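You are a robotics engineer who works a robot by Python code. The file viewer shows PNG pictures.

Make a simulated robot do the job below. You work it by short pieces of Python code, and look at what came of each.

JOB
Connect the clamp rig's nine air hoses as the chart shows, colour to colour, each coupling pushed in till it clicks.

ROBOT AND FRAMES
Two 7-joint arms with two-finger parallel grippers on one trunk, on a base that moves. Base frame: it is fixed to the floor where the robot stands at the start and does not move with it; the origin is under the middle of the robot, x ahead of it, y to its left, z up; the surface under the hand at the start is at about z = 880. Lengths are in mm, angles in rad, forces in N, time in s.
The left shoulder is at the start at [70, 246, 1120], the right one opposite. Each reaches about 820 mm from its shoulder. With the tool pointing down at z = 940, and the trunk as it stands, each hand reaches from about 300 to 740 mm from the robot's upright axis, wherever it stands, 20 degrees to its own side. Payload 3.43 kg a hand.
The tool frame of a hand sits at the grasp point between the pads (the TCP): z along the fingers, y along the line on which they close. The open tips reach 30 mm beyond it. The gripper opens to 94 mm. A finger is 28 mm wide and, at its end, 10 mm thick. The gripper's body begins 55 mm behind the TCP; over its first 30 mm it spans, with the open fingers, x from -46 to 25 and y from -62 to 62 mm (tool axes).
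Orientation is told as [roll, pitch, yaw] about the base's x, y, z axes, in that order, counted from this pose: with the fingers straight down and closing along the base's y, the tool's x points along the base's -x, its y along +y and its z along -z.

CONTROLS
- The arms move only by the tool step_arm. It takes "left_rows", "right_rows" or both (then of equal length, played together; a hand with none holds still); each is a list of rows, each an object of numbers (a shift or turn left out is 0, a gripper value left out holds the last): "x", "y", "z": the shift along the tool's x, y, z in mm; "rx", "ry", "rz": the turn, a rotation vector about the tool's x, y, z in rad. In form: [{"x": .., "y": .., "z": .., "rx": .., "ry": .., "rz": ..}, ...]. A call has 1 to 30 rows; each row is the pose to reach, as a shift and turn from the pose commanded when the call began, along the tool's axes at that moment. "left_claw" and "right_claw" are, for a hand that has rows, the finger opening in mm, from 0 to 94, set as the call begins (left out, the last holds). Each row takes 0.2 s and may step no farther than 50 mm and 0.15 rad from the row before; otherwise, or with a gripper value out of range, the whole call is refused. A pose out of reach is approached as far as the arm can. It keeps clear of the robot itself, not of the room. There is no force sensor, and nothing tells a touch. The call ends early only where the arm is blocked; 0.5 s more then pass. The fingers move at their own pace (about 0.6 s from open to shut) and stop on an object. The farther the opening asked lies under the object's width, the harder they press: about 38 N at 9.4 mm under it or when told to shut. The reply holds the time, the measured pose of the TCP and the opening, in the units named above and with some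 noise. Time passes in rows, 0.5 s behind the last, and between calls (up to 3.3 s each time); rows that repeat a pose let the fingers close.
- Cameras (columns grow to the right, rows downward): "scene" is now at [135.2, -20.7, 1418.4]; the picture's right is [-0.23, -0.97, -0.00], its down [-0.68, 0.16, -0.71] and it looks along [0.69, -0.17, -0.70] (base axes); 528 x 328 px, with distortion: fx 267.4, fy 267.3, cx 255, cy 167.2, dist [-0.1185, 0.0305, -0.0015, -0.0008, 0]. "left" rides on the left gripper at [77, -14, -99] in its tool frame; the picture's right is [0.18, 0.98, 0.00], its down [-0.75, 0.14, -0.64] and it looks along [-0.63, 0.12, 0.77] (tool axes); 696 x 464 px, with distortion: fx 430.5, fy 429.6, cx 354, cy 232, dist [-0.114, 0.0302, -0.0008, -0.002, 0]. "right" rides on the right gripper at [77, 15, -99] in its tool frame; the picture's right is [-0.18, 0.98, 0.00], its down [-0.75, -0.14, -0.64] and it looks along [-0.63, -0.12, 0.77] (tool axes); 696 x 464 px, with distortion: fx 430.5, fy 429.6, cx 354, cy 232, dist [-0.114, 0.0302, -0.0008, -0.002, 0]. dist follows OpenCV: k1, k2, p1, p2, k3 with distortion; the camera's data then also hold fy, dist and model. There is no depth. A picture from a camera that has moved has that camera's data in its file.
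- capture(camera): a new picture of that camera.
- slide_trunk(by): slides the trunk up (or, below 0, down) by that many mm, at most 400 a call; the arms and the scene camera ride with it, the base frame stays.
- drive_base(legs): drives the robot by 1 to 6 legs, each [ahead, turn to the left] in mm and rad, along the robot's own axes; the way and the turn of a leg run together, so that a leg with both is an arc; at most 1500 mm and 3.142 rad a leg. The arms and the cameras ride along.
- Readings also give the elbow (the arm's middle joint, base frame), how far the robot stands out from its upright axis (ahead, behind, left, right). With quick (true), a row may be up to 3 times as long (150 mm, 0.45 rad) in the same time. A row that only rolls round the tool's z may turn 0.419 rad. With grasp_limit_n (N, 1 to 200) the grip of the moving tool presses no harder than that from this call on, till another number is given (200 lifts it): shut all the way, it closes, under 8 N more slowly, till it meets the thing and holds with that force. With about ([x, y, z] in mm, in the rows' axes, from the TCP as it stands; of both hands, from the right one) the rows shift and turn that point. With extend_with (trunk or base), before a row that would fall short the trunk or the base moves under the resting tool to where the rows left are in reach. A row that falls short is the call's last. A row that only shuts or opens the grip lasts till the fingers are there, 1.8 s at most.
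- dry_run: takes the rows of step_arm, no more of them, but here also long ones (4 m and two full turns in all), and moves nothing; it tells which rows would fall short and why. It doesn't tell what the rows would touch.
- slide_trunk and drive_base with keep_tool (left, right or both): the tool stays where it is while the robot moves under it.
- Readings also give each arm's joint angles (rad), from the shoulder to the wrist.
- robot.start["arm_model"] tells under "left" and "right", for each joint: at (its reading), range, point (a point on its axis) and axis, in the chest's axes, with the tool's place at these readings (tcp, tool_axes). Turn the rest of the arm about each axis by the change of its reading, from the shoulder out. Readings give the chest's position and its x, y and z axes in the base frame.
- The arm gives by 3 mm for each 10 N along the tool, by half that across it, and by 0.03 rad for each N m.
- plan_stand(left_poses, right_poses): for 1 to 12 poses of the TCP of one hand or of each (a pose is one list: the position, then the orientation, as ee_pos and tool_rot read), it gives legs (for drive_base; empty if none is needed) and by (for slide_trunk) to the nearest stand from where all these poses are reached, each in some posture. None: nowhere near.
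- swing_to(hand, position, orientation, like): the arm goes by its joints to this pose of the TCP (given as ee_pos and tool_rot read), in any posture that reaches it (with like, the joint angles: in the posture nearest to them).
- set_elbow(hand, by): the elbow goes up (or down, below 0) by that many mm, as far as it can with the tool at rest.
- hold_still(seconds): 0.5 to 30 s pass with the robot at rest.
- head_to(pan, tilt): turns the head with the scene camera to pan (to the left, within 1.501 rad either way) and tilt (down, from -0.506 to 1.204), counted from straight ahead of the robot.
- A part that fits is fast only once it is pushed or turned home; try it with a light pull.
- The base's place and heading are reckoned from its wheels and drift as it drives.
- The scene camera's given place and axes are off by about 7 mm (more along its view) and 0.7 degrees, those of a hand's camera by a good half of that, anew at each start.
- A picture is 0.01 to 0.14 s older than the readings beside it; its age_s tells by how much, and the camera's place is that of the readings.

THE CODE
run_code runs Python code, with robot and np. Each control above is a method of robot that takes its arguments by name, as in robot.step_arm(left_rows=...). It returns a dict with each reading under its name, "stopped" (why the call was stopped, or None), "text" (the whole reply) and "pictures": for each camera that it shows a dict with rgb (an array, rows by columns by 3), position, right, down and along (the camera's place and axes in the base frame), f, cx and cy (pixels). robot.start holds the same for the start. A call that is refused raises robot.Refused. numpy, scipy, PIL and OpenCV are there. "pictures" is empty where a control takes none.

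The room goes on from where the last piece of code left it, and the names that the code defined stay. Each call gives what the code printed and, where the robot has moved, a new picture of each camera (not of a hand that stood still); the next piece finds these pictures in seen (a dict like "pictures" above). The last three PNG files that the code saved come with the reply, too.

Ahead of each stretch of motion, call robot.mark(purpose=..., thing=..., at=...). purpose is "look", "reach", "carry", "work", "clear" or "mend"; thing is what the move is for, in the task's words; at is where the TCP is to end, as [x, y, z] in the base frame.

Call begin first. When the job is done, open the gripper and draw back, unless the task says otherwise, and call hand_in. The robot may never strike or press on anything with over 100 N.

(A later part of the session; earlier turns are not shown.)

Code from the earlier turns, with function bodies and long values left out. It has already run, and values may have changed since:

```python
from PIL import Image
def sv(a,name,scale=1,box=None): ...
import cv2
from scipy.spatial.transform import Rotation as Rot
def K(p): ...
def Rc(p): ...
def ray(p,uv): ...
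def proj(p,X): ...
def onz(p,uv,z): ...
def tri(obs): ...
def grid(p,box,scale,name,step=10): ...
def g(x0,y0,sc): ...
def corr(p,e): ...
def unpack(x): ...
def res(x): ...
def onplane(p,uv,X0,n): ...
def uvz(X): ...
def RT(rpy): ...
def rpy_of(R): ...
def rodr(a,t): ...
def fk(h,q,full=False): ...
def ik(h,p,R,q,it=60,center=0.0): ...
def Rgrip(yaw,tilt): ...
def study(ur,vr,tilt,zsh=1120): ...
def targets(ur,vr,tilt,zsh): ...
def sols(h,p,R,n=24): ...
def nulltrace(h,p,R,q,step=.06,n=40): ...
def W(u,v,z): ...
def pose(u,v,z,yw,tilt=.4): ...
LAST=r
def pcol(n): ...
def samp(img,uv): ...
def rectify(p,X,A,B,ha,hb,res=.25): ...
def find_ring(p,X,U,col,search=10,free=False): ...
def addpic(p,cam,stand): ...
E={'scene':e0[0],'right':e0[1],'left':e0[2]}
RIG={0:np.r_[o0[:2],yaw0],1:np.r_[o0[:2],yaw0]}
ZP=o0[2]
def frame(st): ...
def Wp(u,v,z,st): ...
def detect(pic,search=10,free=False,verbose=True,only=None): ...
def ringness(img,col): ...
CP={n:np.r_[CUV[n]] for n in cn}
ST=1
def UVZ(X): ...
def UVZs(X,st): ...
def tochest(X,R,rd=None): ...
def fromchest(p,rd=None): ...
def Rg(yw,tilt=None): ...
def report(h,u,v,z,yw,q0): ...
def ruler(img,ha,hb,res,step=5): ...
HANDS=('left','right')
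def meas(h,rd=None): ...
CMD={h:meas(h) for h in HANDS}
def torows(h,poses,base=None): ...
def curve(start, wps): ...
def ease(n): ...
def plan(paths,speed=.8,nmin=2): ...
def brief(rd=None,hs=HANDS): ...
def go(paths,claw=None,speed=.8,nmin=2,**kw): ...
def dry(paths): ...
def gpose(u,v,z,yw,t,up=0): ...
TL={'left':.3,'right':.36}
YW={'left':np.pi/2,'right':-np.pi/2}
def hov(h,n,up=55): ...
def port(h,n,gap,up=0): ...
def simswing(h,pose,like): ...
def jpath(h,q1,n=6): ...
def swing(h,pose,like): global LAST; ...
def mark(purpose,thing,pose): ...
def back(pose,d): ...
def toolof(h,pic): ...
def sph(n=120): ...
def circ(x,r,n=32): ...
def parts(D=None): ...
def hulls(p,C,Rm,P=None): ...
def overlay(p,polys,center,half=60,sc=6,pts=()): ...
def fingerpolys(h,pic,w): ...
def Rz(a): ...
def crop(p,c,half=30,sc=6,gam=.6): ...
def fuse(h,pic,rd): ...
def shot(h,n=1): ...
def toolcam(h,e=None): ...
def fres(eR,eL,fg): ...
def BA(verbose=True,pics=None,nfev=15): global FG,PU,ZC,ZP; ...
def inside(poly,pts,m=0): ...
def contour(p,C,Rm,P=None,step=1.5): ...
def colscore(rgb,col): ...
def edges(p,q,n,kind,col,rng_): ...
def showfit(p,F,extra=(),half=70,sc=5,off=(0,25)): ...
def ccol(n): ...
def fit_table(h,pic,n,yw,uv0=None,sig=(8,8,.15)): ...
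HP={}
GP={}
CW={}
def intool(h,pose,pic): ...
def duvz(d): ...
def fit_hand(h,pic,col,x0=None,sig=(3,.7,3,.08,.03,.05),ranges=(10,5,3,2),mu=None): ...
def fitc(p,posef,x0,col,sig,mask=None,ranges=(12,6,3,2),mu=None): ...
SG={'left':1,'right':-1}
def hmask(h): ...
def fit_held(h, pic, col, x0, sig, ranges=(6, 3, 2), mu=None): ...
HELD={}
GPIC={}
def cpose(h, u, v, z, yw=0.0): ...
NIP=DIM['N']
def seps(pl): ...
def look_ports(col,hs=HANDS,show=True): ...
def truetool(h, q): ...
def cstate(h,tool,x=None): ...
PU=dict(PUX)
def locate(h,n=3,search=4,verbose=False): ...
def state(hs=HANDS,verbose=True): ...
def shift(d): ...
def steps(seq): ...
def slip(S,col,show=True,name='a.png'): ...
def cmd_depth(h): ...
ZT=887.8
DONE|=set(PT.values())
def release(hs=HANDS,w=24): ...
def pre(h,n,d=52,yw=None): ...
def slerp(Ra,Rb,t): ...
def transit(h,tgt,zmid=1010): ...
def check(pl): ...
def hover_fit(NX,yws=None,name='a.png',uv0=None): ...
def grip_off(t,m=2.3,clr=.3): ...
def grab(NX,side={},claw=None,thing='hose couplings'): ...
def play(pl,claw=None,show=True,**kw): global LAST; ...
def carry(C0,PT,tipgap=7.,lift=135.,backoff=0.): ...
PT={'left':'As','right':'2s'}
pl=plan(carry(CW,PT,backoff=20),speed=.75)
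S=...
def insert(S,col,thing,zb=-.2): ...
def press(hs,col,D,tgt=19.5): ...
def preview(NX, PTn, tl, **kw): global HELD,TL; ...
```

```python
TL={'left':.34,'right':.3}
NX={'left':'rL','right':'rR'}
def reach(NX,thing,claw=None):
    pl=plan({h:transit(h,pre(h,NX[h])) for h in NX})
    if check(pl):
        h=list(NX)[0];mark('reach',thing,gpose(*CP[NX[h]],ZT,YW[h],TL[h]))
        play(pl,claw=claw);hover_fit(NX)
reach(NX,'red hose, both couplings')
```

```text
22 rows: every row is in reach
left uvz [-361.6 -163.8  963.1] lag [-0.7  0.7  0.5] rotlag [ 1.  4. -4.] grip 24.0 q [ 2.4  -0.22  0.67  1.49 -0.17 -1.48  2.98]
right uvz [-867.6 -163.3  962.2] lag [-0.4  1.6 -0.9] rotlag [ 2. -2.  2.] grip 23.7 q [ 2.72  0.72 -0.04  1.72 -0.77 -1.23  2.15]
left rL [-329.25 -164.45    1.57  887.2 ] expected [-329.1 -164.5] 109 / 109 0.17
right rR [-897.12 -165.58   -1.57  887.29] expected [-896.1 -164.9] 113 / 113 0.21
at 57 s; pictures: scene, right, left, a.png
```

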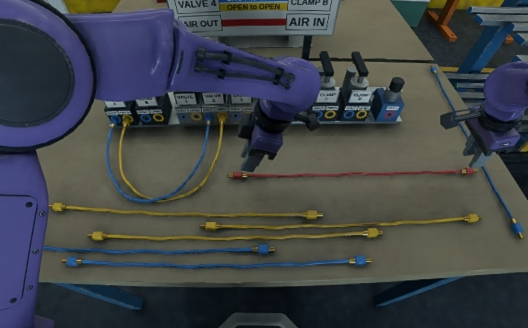

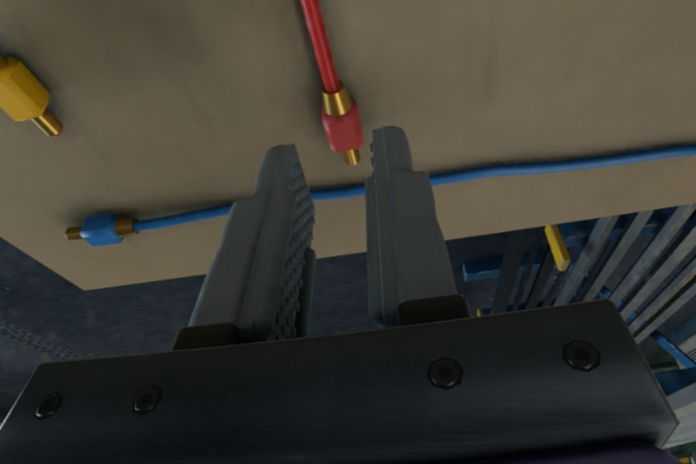

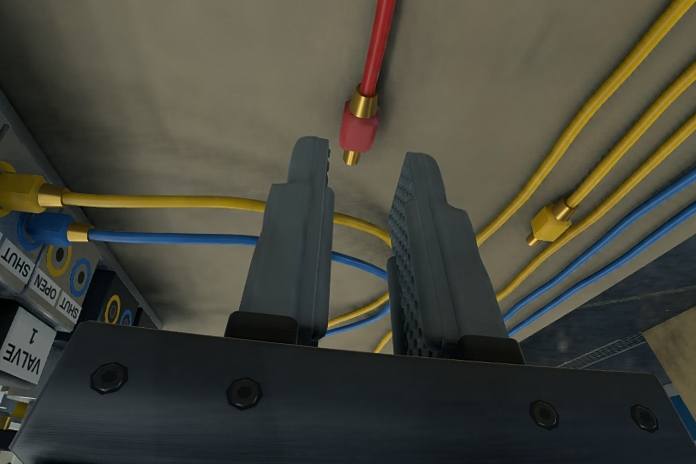

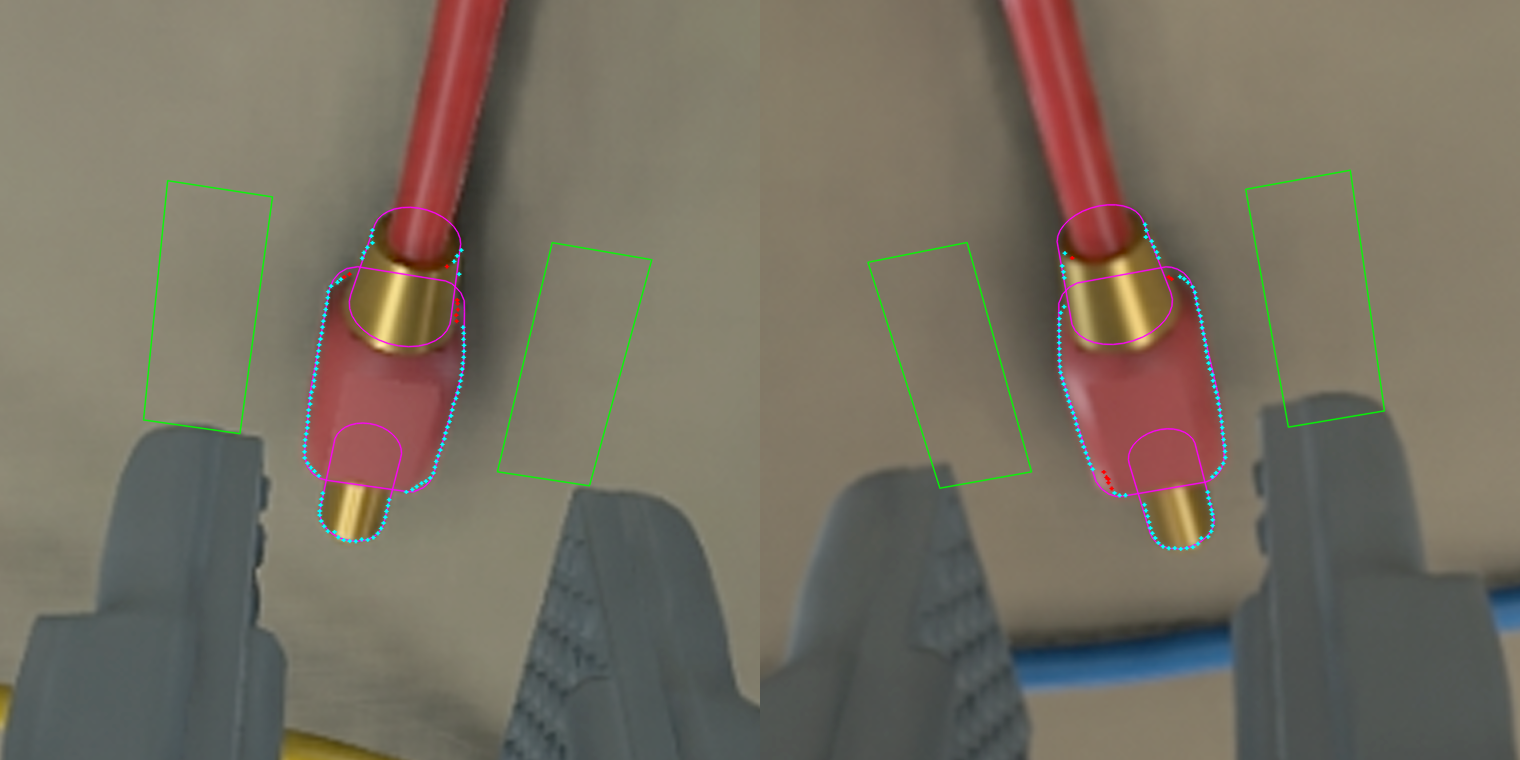

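```python
def grip_off(t,m=2.8,clr=.3): return 30*np.sin(t)+14*np.cos(t)+m-11,30*np.cos(t)+14*np.sin(t)+clr-7.5
def grab(NX,side={},claw=None,thing='hose couplings'):
    hs=list(NX)
    for h in hs:
        g=gpose(*CW[h][:2],ZT,CW[h][2],TL[h]);GP[h]=(g[0]+g[1][:,1]*side.get(h,0),g[1])
    pl=plan({h:[back(GP[h],20),GP[h]] for h in hs},speed=.35);assert check(pl)
    mark('reach',thing,GP[hs[0]]);play(pl,claw=claw)
    T=[];adj={};PRE={};zs={h:[] for h in hs}
    for h in hs:
        pic=shot(h,2);p=corr(pic,E[h]);t,R=toolof(h,pic);zs[h].append(t[2])
        F=fitc(p,lambda x:(Wp(x[0],x[1],x[3],ST),Rz(RIG[ST][2]+x[2])),[*CW[h],ZT],ccol(NX[h]),np.array([4,4,.1,.4]),mask=hmask(h),ranges=(8,5,3,2))
        Rl=R@Rgrip(0,TL[h]).T;rel=Rl.T@(F['pose'][0]-t);f_,d_=grip_off(TL[h]);er=rel-[f_,-side.get(h,0),-d_]
        print(h,'before closing: off by',er,'yaw',round(F['x'][2]-CW[h][2],3),F['n'],round(F['rms'],2));PRE[h]=rel
        assert F['n']>25 and F['rms']<.8 and np.abs(er).max()<6
        er[1]*=abs(er[1])>3.5
        if er[0]<-2.3 or er[0]>3 or er[2]<-1.9 or er[1]!=0: adj[h]=Rl@np.clip(er*[.7,1,er[2]<0],-4,4);zs[h]=[]
    if adj: print('adjust',adj);play({h:[(CMD[h][0]+adj[h],CMD[h][1])] for h in adj},show=False)
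    play({h:[CMD[h]] for h in hs},claw={h:0 for h in hs})
    for h in hs:
        pic=shot(h,3);GPIC[h]=pic;t,R=toolof(h,pic);zs[h].append(t[2])
        p,F=fit_held(h,pic,ccol(NX[h]),[PRE[h][0],0,ZT-np.mean(zs[h]),0,0],(2.5,.4,.05,.002,.01));HELD[h]=F['x'].copy()
        print(h,'held',F['x'][:3],F['x'][3:].round(3),F['n'],round(F['rms'],2),'nominal',np.round(grip_off(TL[h]),1))
        T.append(showfit(p,F,(),50,6,(0,0)))
    Image.fromarray(np.hstack(T)).save('b.png')
    return all(13.2<LAST[h+'_grip_width']<14.8 and abs(HELD[h][0]-grip_off(TL[h])[0])<3.5 for h in hs)
def bring(PTn,col,thing,**kw):
    global PT,S
    PT=PTn;pl=plan(carry(CW,PT,**kw),speed=.75)
    if check(pl):
        mark('carry',thing,pl['left'][-1]);play(pl);S=state();slip(S,col)
        dry({h:[cpose(h,PU[PT[h]],-NIP+22,ZP)] for h in HANDS})
if grab(NX,thing='red hose, both couplings'):
    bring({'left':'IN','right':'OUT'},'r','red hose to AIR IN and AIR OUT')
```

```text
6 rows: every row is in reach
left uvz [-345.1 -164.4  912.6] lag [-0.9  0.  -1. ] rotlag [ 4.  2. -0.] grip 24.0 q [ 2.33 -0.24  0.61  1.54 -0.25 -1.32  2.96]
right uvz [-884.1 -164.7  914.3] lag [-1.1  0.8  0.9] rotlag [ 2. -2.  0.] grip 23.7 q [ 2.61  0.76 -0.05  1.69 -0.86 -1.12  2.13]
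left before closing: off by [ 0.93 -0.15  0.7 ] yaw -0.006 54 0.21
right before closing: off by [-1.53  0.13 -0.4 ] yaw 0.001 62 0.3
left uvz [-344.7 -164.9  912.6] lag [-0.4 -0.5 -1. ] rotlag [ 4.  2. -0.] grip 13.7 q [ 2.33 -0.24  0.61  1.54 -0.25 -1.32  2.96]
right uvz [-884.1 -164.6  914.1] lag [-1.1  0.9  0.7] rotlag [ 2. -2.  0.] grip 13.9 q [ 2.6   0.76 -0.05  1.69 -0.86 -1.11  2.13]
left held [ 15.81  -0.04 -25.05] [-0.    0.01] 52 0.47 nominal [15.  25.8]
right held [ 13.15  -0.17 -26.16] [-0.   -0.01] 53 0.34 nominal [14.  25.6]
20 rows: every row is in reach
left uvz [-462.6  -44.   942.3] lag [-0.8  2.6 -1.9] rotlag [ 3. -4. -1.] grip 13.7 q [ 1.96 -0.15  0.99  1.09 -0.88 -1.28  1.52]
right uvz [-727.2  -46.1  946.4] lag [-0.2 -2.2  1.1] rotlag [-2. -3.  0.] grip 13.9 q [ 2.3   0.83  0.56  1.58 -0.92 -1.07  0.72]
left IN tip-port [-0.6  -5.54 -1.3 ] axis [0. 3.] by reading [-0.7 -4.3 -1.8] rings ['3s', '3o', '4s', 'Cs', 'Co'] dn [ 0.2 -0.  -1.   0.1  0.4 -0.9] res 0.3
right OUT tip-port [-0.33 -8.38  1.33] axis [1. 3.] by reading [-0.3 -9.1  1.2] rings ['Ds', 'Do', 'OUT'] dn [ 0.3  0.9  0.5 -0.4 -0.1 -0.1] res 0.3
left in-hand change [ 0.44  0.06 -0.01] [-0.01  0.01] 50 0.38
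right in-hand change [ 0.34 -0.02 -0.03] [-0.01  0.01] 56 0.36
every row is in reach
at 64 s; pictures: scene, right, left, b.png, a.png
```

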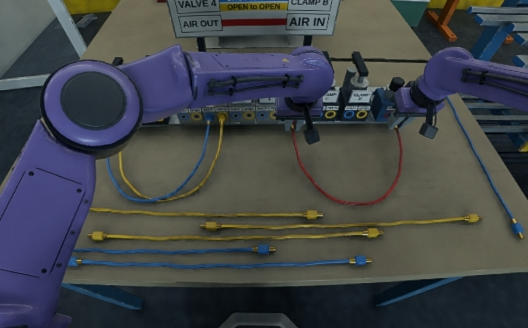

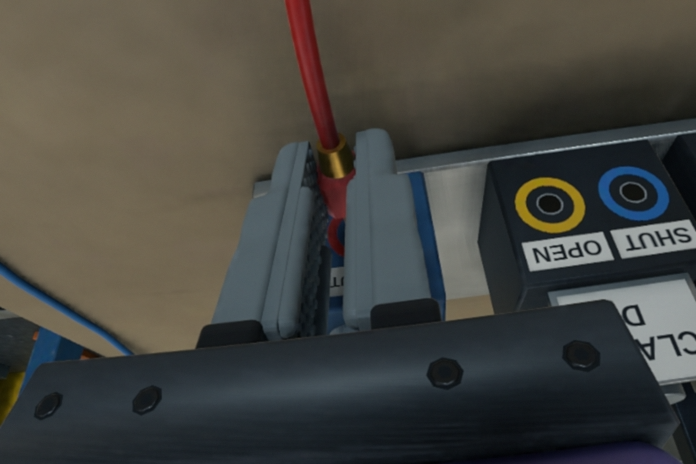

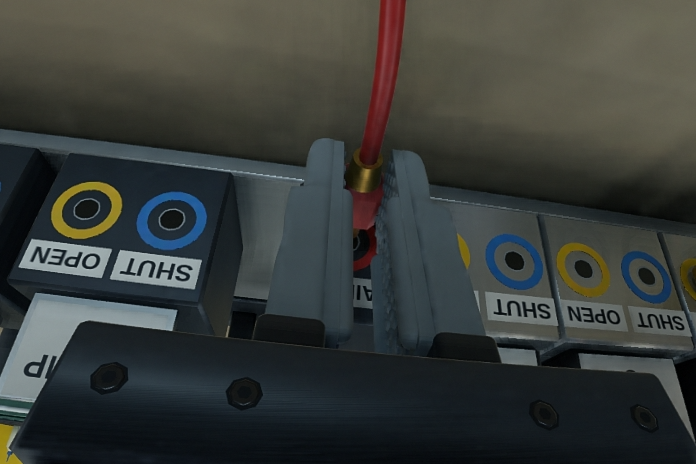

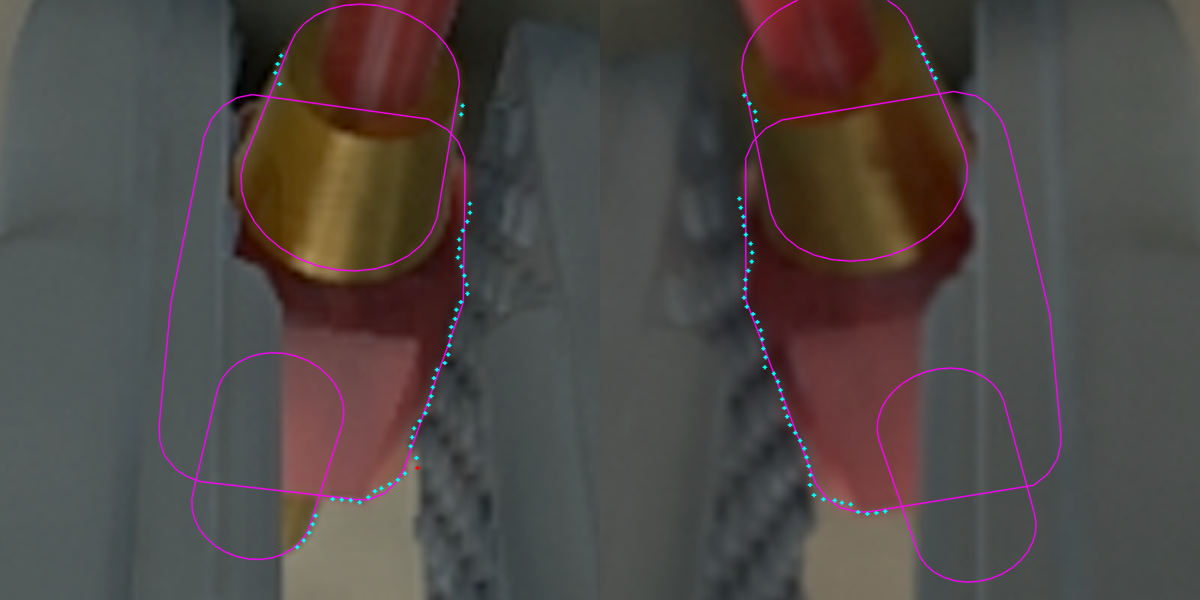

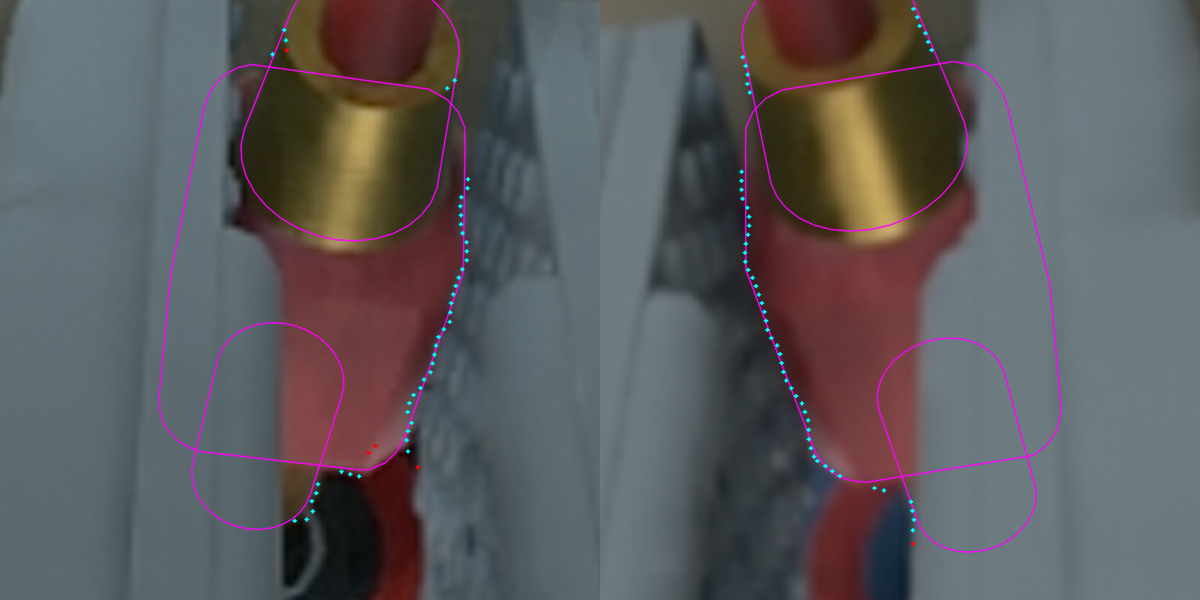

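```python
ok=insert(S,'r','red hose couplings into AIR IN and AIR OUT',zb=-.4)
```

```text
left IN tip-port [0.14 1.61 0.6 ] axis [1. 0.] by reading [-1.   1.1 -0.8] rings ['3s', '3o', '4s', 'Cs', 'Co'] dn [ 1.   1.1 -0.2 -0.4  0.2  0.4] res 0.3
right OUT tip-port [-0.17  4.48 -0.79] axis [ 1. -1.] by reading [-0.4  4.4 -1.1] rings ['Ds', 'Do'] dn [ 0.   0.5  0.2 -0.2 -0.1 -0. ] res 0.1
left in-hand change [ 0.41  0.09 -0.01] [-0.01  0.  ] 48 0.36
right in-hand change [ 0.62  0.01 -0.07] [-0.01 -0.  ] 56 0.32
left IN tip-port [-0.07 11.64 -0.54] axis [ 1. -9.] by reading [-0.6 11.8 -0.6] rings ['3s', '3o', '4s', '4o', 'Cs', 'Co'] dn [ 0.6  0.3 -0.3 -0.2  0.3  1. ] res 0.4
right OUT tip-port [-0.25 13.1  -0.59] axis [ -1. -12.] by reading [-0.3 13.2 -0.2] rings ['Ds', 'Do'] dn [-0.1 -0.2  0.1  0.1 -0.1 -0. ] res 0.1
left in-hand change [-0.07 -0.03  0.06] [-0.01 -0.  ] 48 0.36
right in-hand change [0.1  0.17 0.01] [-0.    0.01] 51 0.34
left uvz [-462.8  -28.4  940.5] lag [-1.6  4.  -4.6] rotlag [-4. -5.  1.] grip 13.7 q [ 1.93 -0.17  0.99  1.01 -0.86 -1.28  1.46]
right uvz [-727.2  -23.7  945.2] lag [-0.5  1.8  1.6] rotlag [-3.  2.  1.] grip 13.9 q [ 2.24  0.77  0.59  1.48 -0.87 -1.06  0.68]
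left IN tip-port [-0.02 11.85 -0.5 ] axis [-0.  5.] by reading [-1.  11.3 -3.5] rings ['3s', '3o', '4s', '4o', 'Cs', 'Co'] dn [ 0.7  2.3 -0.9 -0.4 -0.4  0.2] res 0.5
right OUT tip-port [-0.21 13.15 -0.65] axis [ 1. -1.] by reading [-0.2 13.2 -0.2] rings ['Ds', 'Do'] dn [ 0.   0.1  0.1 -0.  -0.   0. ] res 0.1
left in-hand change [-0.12 -0.1   0.05] [-0.01 -0.01] 49 0.39
right in-hand change [0.08 0.11 0.01] [-0.01  0.01] 51 0.32
HOLDS
at 68 s; pictures: scene, right, left, a.png
```

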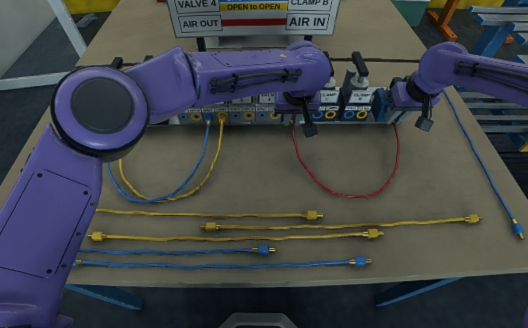

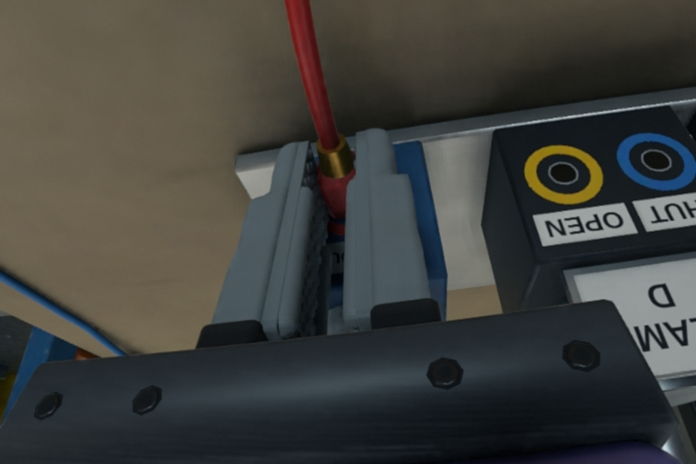

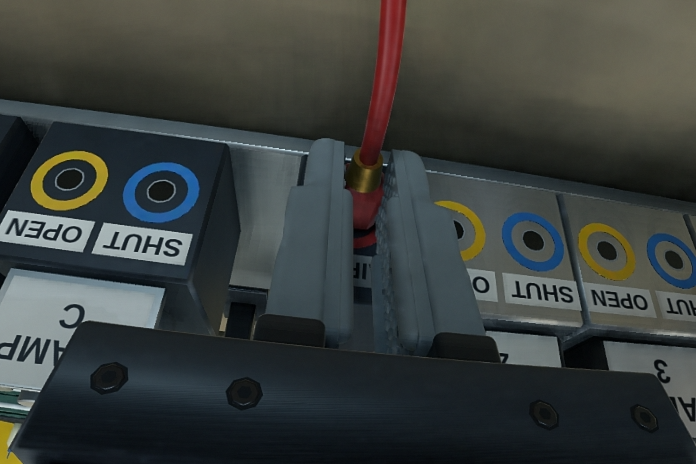

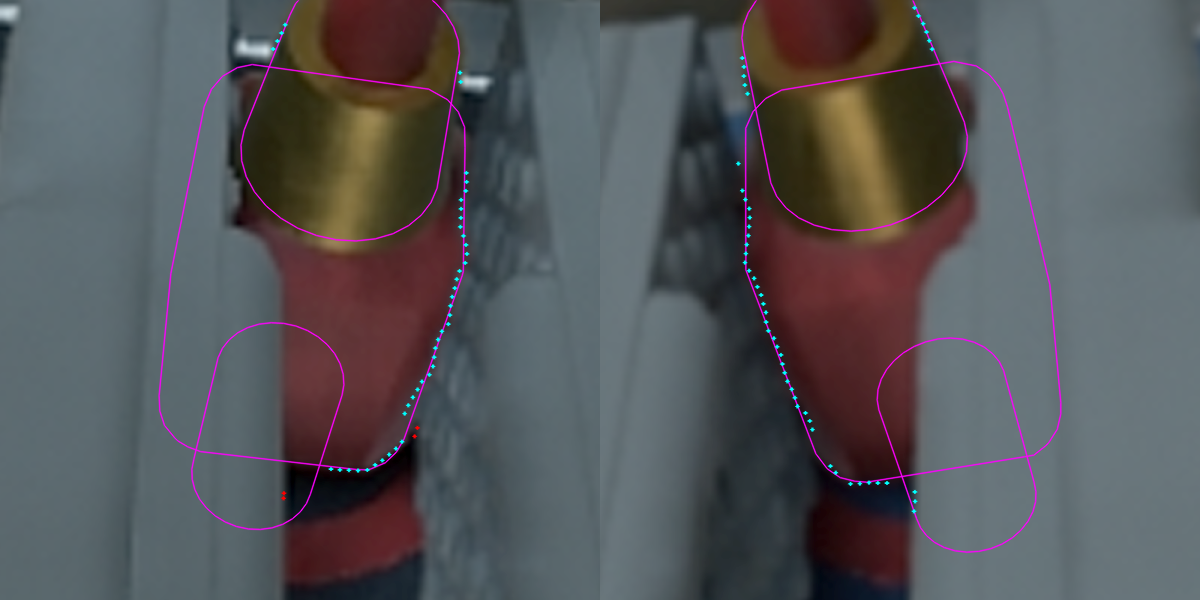

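```python
for h in HANDS:print(h,'cmd tip',cstate(h,CMD[h])[0]-[PU[PT[h]],0,ZP])
mark('work','red coupling fully into AIR IN',cpose('left',PU['IN'],-11,ZP))
d=20-cmd_depth('left')
play(steps([{'left':np.array([-.5,d*k,-.5])} for k in(.45,.8,1,1)]))
S=state(['left']);slip(S,'r')
```

```text
left cmd tip [0.6  7.18 0.9 ]
right cmd tip [ 0.33 11.48 -1.73]
left uvz [-461.2  -25.9  943.3] lag [ 0.5 -6.3 -1.3] rotlag [ 2. 15.  2.] grip 13.7 q [ 1.89 -0.18  1.02  0.94 -0.85 -1.34  1.44]
left IN tip-port [-0.   13.42 -0.63] axis [  2. -15.] by reading [ 0.7 13.3 -1.5] rings ['3s', '3o', '4s', '4o', 'Cs', 'Co'] dn [-0.3  0.6 -0.  -0.2 -0.3 -0.2] res 0.3
left in-hand change [-0.11 -0.03  0.02] [-0.01 -0.  ] 47 0.34
at 69 s; pictures: scene, a.png
```

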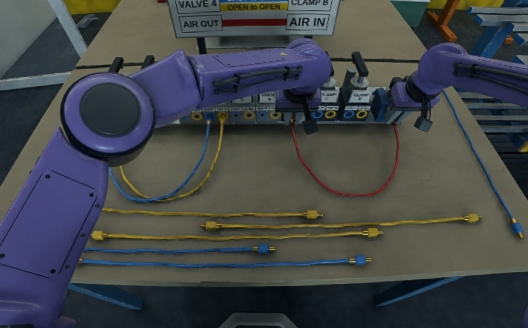

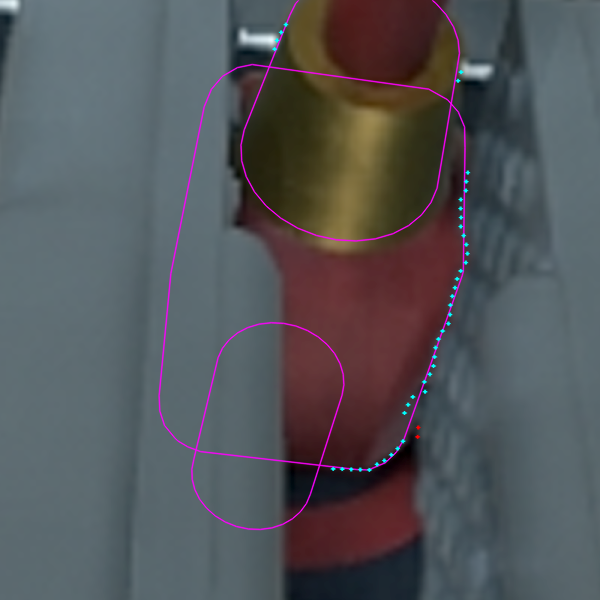

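```python
d=10.4-cmd_depth('left')
play(steps([{'left':np.array([0,d*k,0])} for k in(.6,1)]))
S=state(['left'])
def press(hs,col,D=None,tgt=19.6):
    dd={h:tgt-cmd_depth(h) for h in hs}
    play(steps([{h:np.array([0,dd[h]*k,0]) for h in hs} for k in(.38,.7,.93,1,1)]),show=False)
    S=state(hs)
    more=[h for h in hs if S[h]['e'][1]<12.3]
    if more:
        print('more',more);play(steps([{h:np.array([0,k,0]) for h in more} for k in(1.4,2.,2.)]),show=False)
        S=state(hs)
    slip(S,col,False)
    if not all(S[h]['e'][1]+S[h]['slip'][0]>11.8 for h in hs): print('NOT HOME');brief(hs=hs);return False
    d0={h:S[h]['e'][1] for h in hs};dd={h:d0[h]-3.2-cmd_depth(h) for h in hs}
    play(steps([{h:np.array([0,dd[h]*k,0]) for h in hs} for k in(.6,1)]))
    S=state(hs);slip(S,col)
    ok=all(S[h]['e'][1]>max(12.2,d0[h]-.9) for h in hs);print('HOLDS' if ok else 'CAME BACK')
    if ok:DONE.update(PT[h] for h in hs)
    return ok
if S['left']['e'][1]>12.6:
    release()
    JOBS=[('y2','Bo','4o'),('y3','3o','Do'),('y4','1o','Co'),('b2','Bs','4s'),('b3','1s','Cs')]
    for n,a,b in JOBS:
        print(n,end=': ');preview({'left':n+'L','right':n+'R'},{'left':a,'right':b},{'left':.3,'right':.3})
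```

```text
left uvz [-461.3  -26.2  942.8] lag [ 0.5  3.  -1.8] rotlag [-1.  1.  2.] grip 13.7 q [ 1.91 -0.17  1.01  0.98 -0.87 -1.32  1.46]
left IN tip-port [ 0.04 13.42 -0.54] axis [ 2. -1.] by reading [ 0.6 13.4 -1.4] rings ['3s', '3o', '4s', '4o', 'Cs', 'Co'] dn [-0.4  0.4 -0.3 -0.1 -0.  -0.4] res 0.3
opened [23.7, 23.8]
y2: every row is in reach
y3: every row is in reach
y4: left hand would fall short: row 4, 5, 6, 7 (row 4: joint 1, 4, 7 at its end (1 is at the shoulder); short by 21.0 mm and 0.052 rad; another posture of the arm reaches the last pose; with extend_with the robot looks for a place from which the rows are in reach)
b2: right hand would fall short: row 4, 5 (row 4: the arm would meet the robot's body; short by 4.0 mm and 0.017 rad; the last pose is in reach with the trunk moved by -200.0 mm; with extend_with the robot looks for a place from which the rows are in reach)
b3: left hand would fall short: row 4, 5, 6, 7 (row 4: joint 1, 4 at its end (1 is at the shoulder); short by 115.0 mm and 0.262 rad; another posture of the arm reaches the last pose; with extend_with the robot looks for a place from which the rows are in reach)
right hand would fall short: row 4, 5, 6 (row 4: joint 1, 4 at its end (1 is at the shoulder); short by 21.0 mm and 0.07 rad; the last pose is in reach with the trunk moved by -200.0 mm; with extend_with the robot looks for a place from which the rows are in reach)
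at 70 s; pictures: scene, right, left
```

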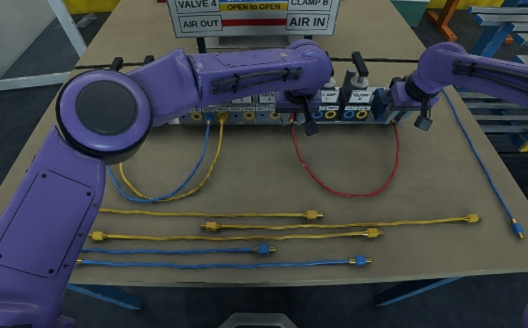

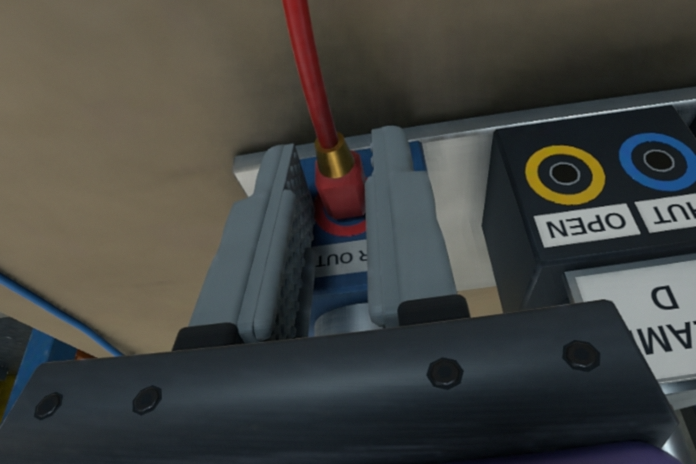

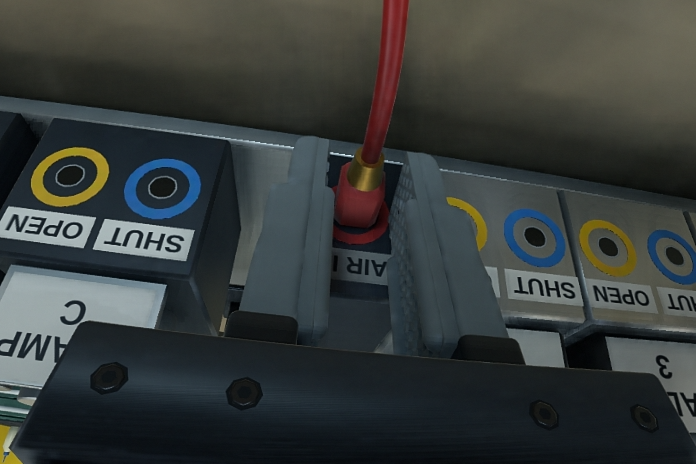

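```python
TL={'left':.3,'right':.3}
NX={'left':'y2L','right':'y2R'}
def hover_fit(NX,yws=None,name='a.png',uv0=None):
    T=[]
    for h,n in NX.items():
        pic=shot(h,3);HP[h]=pic;p=corr(pic,E[h]);c0_=CP[n] if uv0 is None else uv0
        F=fitc(p,lambda x:(Wp(x[0],x[1],x[3],ST),Rz(RIG[ST][2]+x[2])),[*c0_,(yws or YW)[h],ZT],ccol(n),np.array([8,8,.15,.6]),ranges=(16,12,6,3,2))
        CW[h]=F['x'][:3];print(h,n,F['x'],'expected',np.round(c0_,1),F['n'],'/',F['N'],round(F['rms'],2))
        a=RIG[ST][2]+CW[h][2];A=np.array([np.cos(a),np.sin(a),0]);B=np.array([-np.sin(a),np.cos(a),0])
        im=ruler(255*(rectify(p,Wp(*CW[h][:2],884,ST),B,A,45,45,.15)/255)**.8,45,45,.15)
        for sg in(-1,1):cv2.rectangle(im,(int((45+sg*12)/.15),int((45-19)/.15)),(int((45+sg*23)/.15),int((45+8)/.15)),(0,255,0),1)
        T.append(np.vstack([showfit(p,F,(),60,5,(0,0)),im[:600,:600]]))
    Image.fromarray(np.hstack(T)).save(name)
reach(NX,'second yellow hose, both couplings')
```

```text
20 rows: every row is in reach
left uvz [  51.6 -242.9  961.1] lag [-0.5  1.  -2. ] rotlag [2. 4. 0.] grip 23.7 q [ 2.62  1.61  0.61  2.2  -0.94 -2.32  3.02]
right uvz [-456.6 -265.2  961.5] lag [-0.4  1.3 -1.6] rotlag [ 1. -0. -3.] grip 23.8 q [ 2.76 -0.11  0.65  2.07 -0.18 -1.11  2.84]
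left y2L [  80.66 -243.38    1.53  887.  ] expected [  81.5 -243.8] 113 / 113 0.19
right y2R [-485.43 -264.7    -1.6   887.5 ] expected [-485.7 -266.5] 115 / 115 0.28
at 75 s; pictures: scene, right, left, a.png
```

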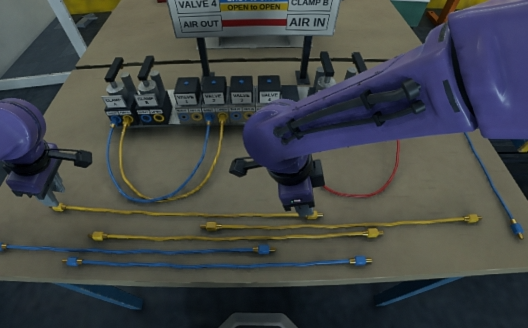

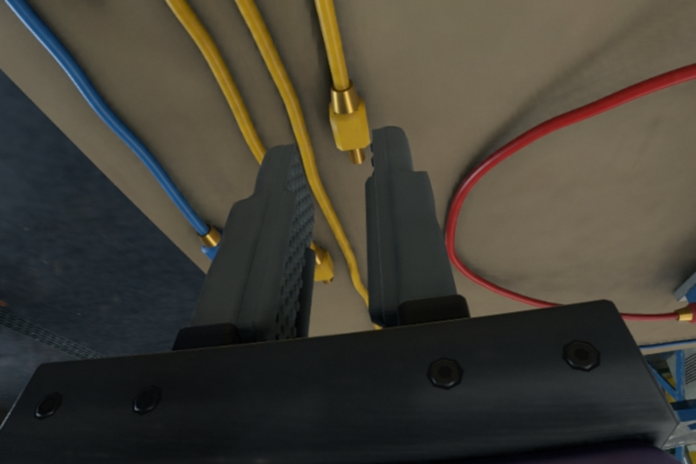

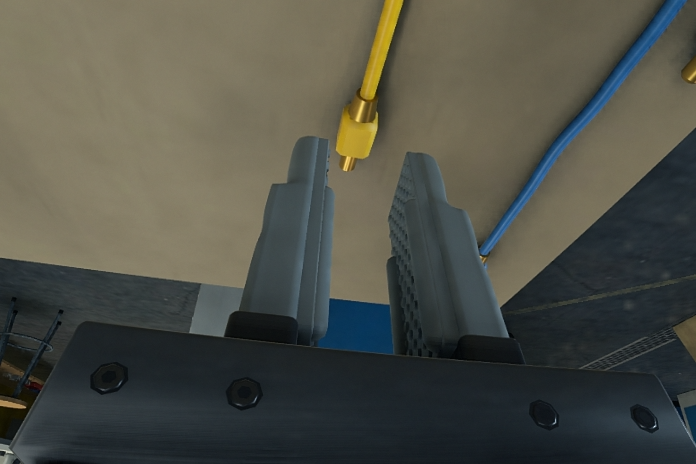

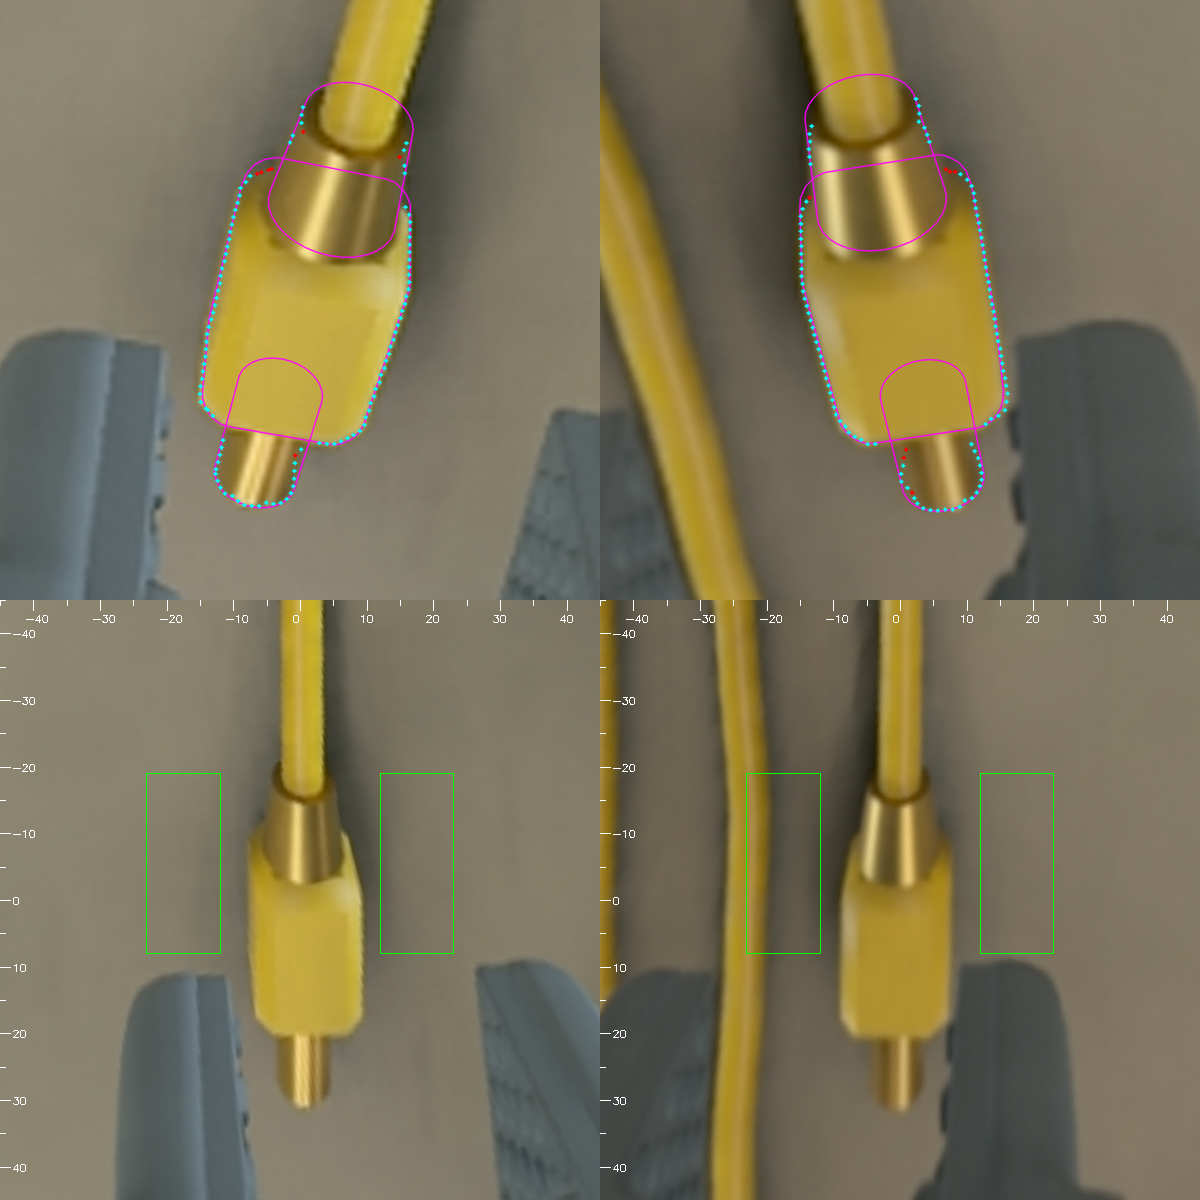

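```python
if grab(NX,side={'right':1.8},thing='second yellow hose, both couplings'):
    bring({'left':'Bo','right':'4o'},'o','yellow hose to clamp B OPEN and valve 4 OPEN',lift=145)
```

```text
6 rows: every row is in reach
left uvz [  66.6 -242.4  913.8] lag [0.  1.5 0.4] rotlag [ 1.  3. -1.] grip 23.7 q [ 2.57  1.68  0.53  2.19 -1.18 -2.16  2.84]
right uvz [-470.4 -262.   912.6] lag [ 1.   0.4 -0.8] rotlag [-2.  0.  1.] grip 23.8 q [ 2.66 -0.17  0.57  2.08 -0.28 -0.95  2.84]
left before closing: off by [ 1.82  1.82 -0.32] yaw -0.0 57 0.29
right before closing: off by [-0.67 -1.48  0.99] yaw 0.003 64 0.38
left uvz [  65.2 -243.5  912.4] lag [-1.4  0.5 -1. ] rotlag [ 1.  3. -1.] grip 13.7 q [ 2.57  1.69  0.53  2.19 -1.18 -2.17  2.84]
right uvz [-470.4 -261.9  912.3] lag [ 1.1  0.5 -1.1] rotlag [-2.  0.  1.] grip 13.9 q [ 2.65 -0.17  0.57  2.08 -0.28 -0.95  2.84]
left held [ 16.48   0.1  -25.53] [-0.    0.01] 52 0.36 nominal [14.  25.6]
right held [ 14.49  -0.11 -24.72] [-0.   -0.02] 51 0.48 nominal [14.  25.6]
20 rows: every row is in reach
left uvz [-119.3  -46.8  942.5] lag [-1.3  0.5 -2.2] rotlag [ 1. -0.  1.] grip 13.7 q [ 1.9   0.92  1.17  1.71 -1.21 -1.42  1.22]
right uvz [-421.   -44.   944.4] lag [2.1 1.3 0.5] rotlag [-4.  1.  3.] grip 13.9 q [ 2.11  0.18  0.86  1.45 -0.89 -1.12  1.32]
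left Bo tip-port [-0.51 -6.04 -1.93] axis [1. 1.] by reading [-1.3 -6.5 -2.2] rings ['Bo', '1s', '1o'] dn [ 0.8  0.4  0.1 -0.2  0.4  0.2] res 0.6
right 4o tip-port [ 1.49 -6.34  0.47] axis [ 2. -1.] by reading [ 2.1 -5.8  0.5] rings ['3s', '3o', '4s', 'Cs', 'Co'] dn [-0.6 -0.1 -0.2  0.  -0.8  0.3] res 0.5
left in-hand change [1.67 0.11 0.07] [-0. -0.] 48 0.36
right in-hand change [ 0.48 -0.08 -0.04] [ 0. -0.] 49 0.42
every row is in reach
at 82 s; pictures: scene, right, left, b.png, a.png
```

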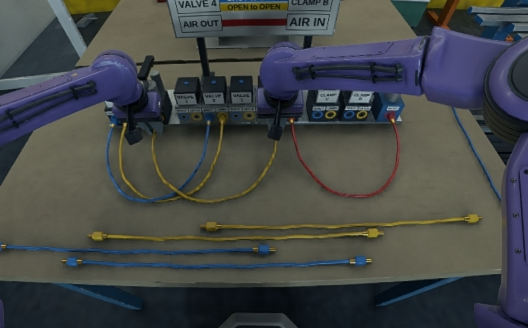

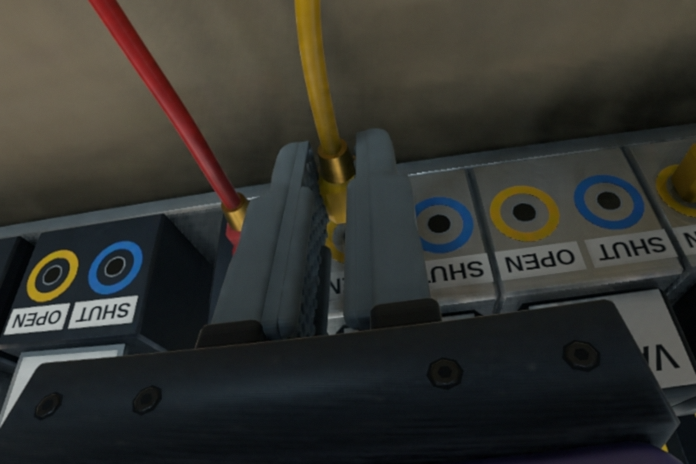

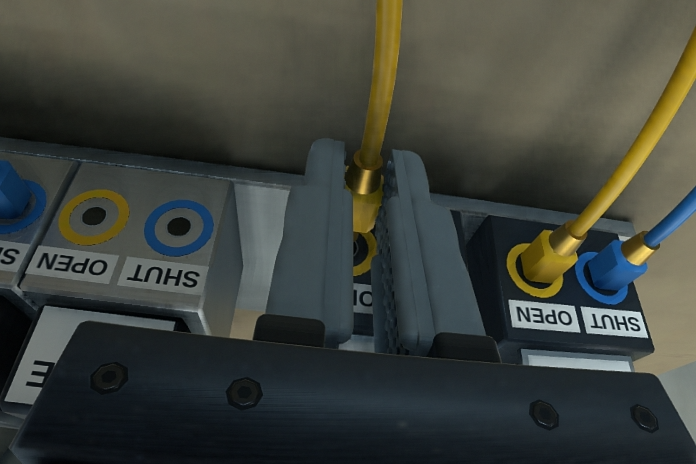

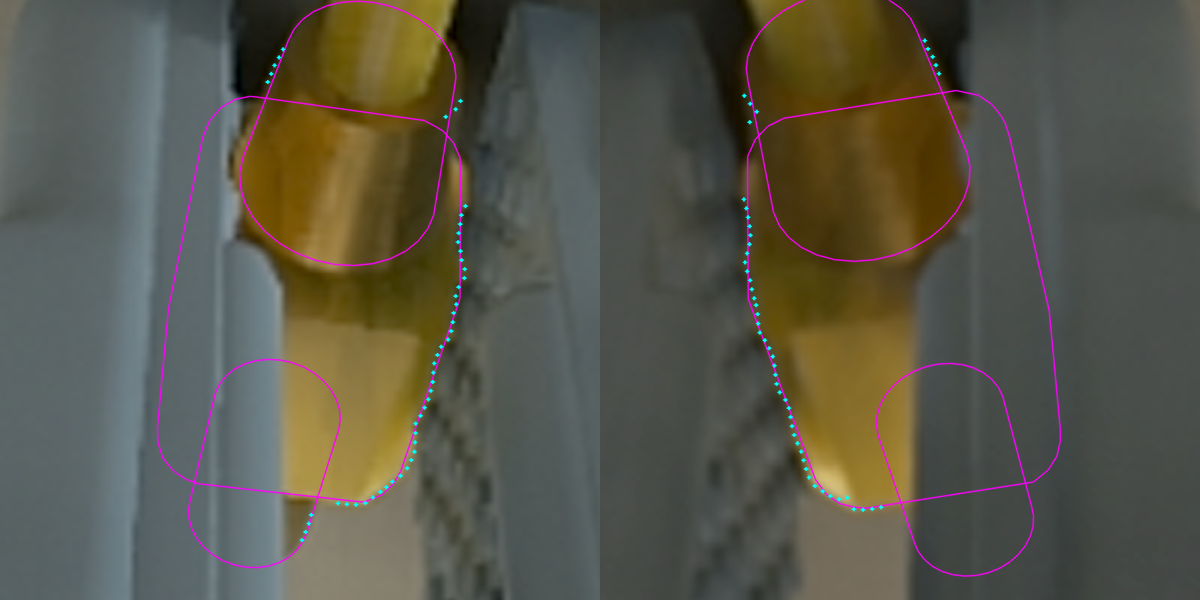

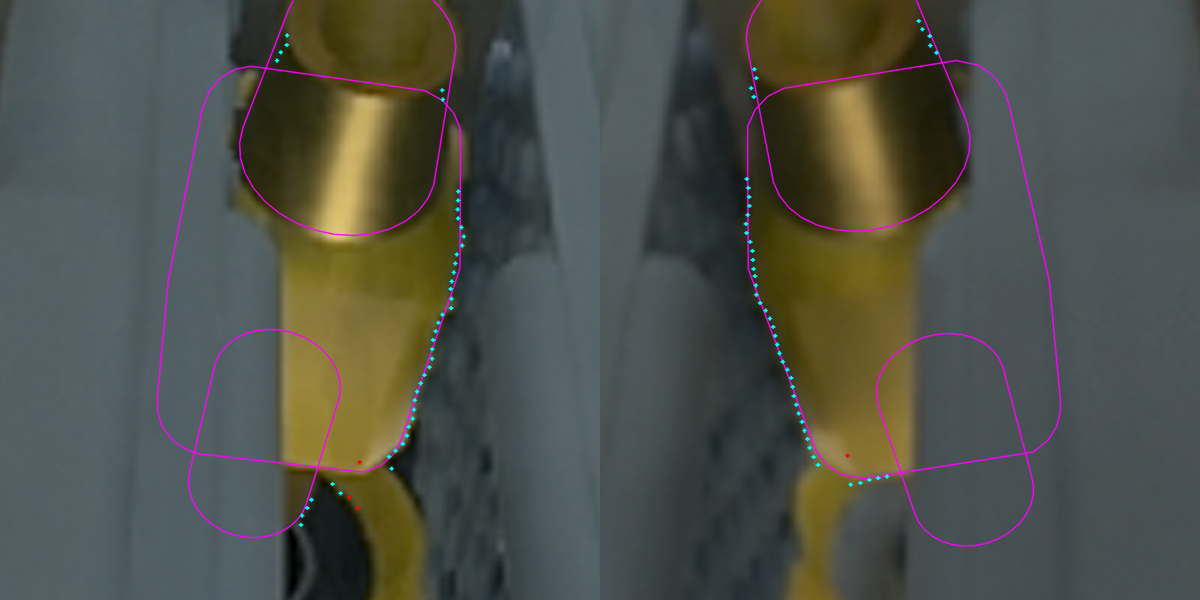

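```python
REF={}
def heldpose(h):
    R0_=Rgrip(0,TL[h]).T;x=HELD[h];return R0_@x[:3],R0_@Rot.from_euler('yz',x[3:5]).as_matrix()
def ferrule_shift(h,a,b):
    p=toolcam(h);C,Rm=heldpose(h);c=proj(p,C+Rm@[-15,0,4]);sc=(proj(p,C+Rm@[-14,0,4])-c)[1]
    def feat(im):
        g=cv2.GaussianBlur(np.log(im.astype('f4').mean(2)+12),(0,0),.8);return cv2.resize(np.abs(cv2.Sobel(g,cv2.CV_32F,0,1))**.7,None,fx=4,fy=4,interpolation=cv2.INTER_CUBIC)
    x,y=int(c[0]),int(c[1]);A=feat(a[y-40:y+40,x-20:x+20]);B=feat(b[y-40:y+40,x-20:x+20])
    t=A[4*22:4*62,4*9:4*31];cc=cv2.matchTemplate(B[4*10:4*74,4*7:4*33],t,cv2.TM_CCOEFF_NORMED);j,i=np.unravel_index(cc.argmax(),cc.shape)
    return (j/4-12)/sc,cc.max()
def slip(S,col,show=True,name='a.png'):
    T=[]
    for h in S:
        pic=S[h]['q']['p'];ref=REF.get(h,GPIC[h])
        d,cc=ferrule_shift(h,ref['rgb'],pic['rgb']);print(h,'slip',round(d,2),'match',round(float(cc),2),'(since grip)' if h not in REF else '');S[h]['slip']=np.array([d,0,0,0,0])
        p=toolcam(h);p['rgb']=pic['rgb'];T.append(showfit(p,dict(pose=heldpose(h),e=[],rs=[]),(),50,6,(0,5)))
    if show:Image.fromarray(np.hstack(T)).save(name)
slip(S,'o',False)
_insert=insert
def insert(S,col,thing,zb=-.5):
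    for h in S:REF[h]=S[h]['q']['p']
    hs=list(S);mark('work',thing,cpose(hs[0],PU[PT[hs[0]]],-11,ZP))
    e={h:S[h]['e'] for h in hs}
    assert all(abs(S[h]['slip'][0])<1.2 and e[h][1]<-2.5 and np.abs(e[h][[0,2]]).max()<4.5 for h in hs)
    play(steps([{h:np.array([-e[h][0],d(e[h][1])-e[h][1],zb-e[h][2]]) for h in hs} for d in(lambda v:max(v,(v-2.5)/2),lambda v:-2,lambda v:1.7,lambda v:5.5)]),show=False)
    S=state(hs);slip(S,col,False)
    if not all(S[h]['e'][1]+S[h]['slip'][0]>1.8 for h in hs): print('NOT ENTERED');brief(hs=hs);return False
    ok=press(hs,col)
    if ok:REF.clear()
    return ok
ok=insert(S,'o','yellow hose couplings into clamp B OPEN and valve 4 OPEN')
```

```text
left slip 0.13 match 0.6 (since grip)
right slip 0.0 match 0.34 (since grip)
left Bo tip-port [-0.08  4.13 -1.43] axis [ 3. -3.] by reading [ 0.9  4.6 -2. ] rings ['1s', '1o'] dn [-0.2  0.2 -0.5 -0.  -0.3 -0.1] res 0.3
right 4o tip-port [-0.17  3.64 -0.79] axis [ 3. -5.] by reading [ 0.6  4.5 -1.9] rings ['3s', '3o', '4s', 'Cs', 'Co'] dn [-0.9  0.3 -0.8 -0.2  0.3 -1.7] res 1.0
left slip 0.0 match 0.9 
right slip 0.0 match 0.88 
left Bo tip-port [ 0.12 14.23 -1.23] axis [  1. -11.] by reading [-0.5 14.3 -1.6] rings ['Bs', '1s', '1o'] dn [ 0.6  0.4 -0.2 -0.1  0.2 -0.1] res 0.5
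right 4o tip-port [-0.15 13.27 -0.82] axis [  3. -14.] by reading [-0.2 12.3 -1.8] rings ['3s', '3o', '4s', 'Cs', 'Co'] dn [ 0.1  1.2  0.3 -0.3  0.7 -0.4] res 0.9
left slip 0.0 match 0.57 
right slip 0.0 match 0.75 
left uvz [-118.6  -26.   943.1] lag [-1.1  3.3 -3. ] rotlag [ 1. -0.  1.] grip 13.7 q [ 1.89  0.87  1.17  1.62 -1.19 -1.4   1.17]
right uvz [-423.4  -26.1  942.1] lag [ 1.2  2.1 -0.8] rotlag [-1. -3.  1.] grip 13.9 q [ 2.08  0.17  0.86  1.37 -0.86 -1.13  1.27]
left Bo tip-port [ 0.08 14.4  -1.35] axis [1. 0.] by reading [-0.6 14.3 -1.6] rings ['Bs', '1s', '1o'] dn [ 1.   0.3 -0.1 -0.1  0.3  0.1] res 0.6
right 4o tip-port [-0.16 13.22 -0.7 ] axis [3. 3.] by reading [-0.3 12.2 -1.6] rings ['3s', '3o', '4s', 'Cs', 'Co'] dn [ 0.2  1.4  0.4 -0.3  1.  -0.8] res 1.0
left slip 0.0 match 0.54 
right slip 0.0 match 0.78 
HOLDS
at 85 s; pictures: scene, right, left, a.png
```

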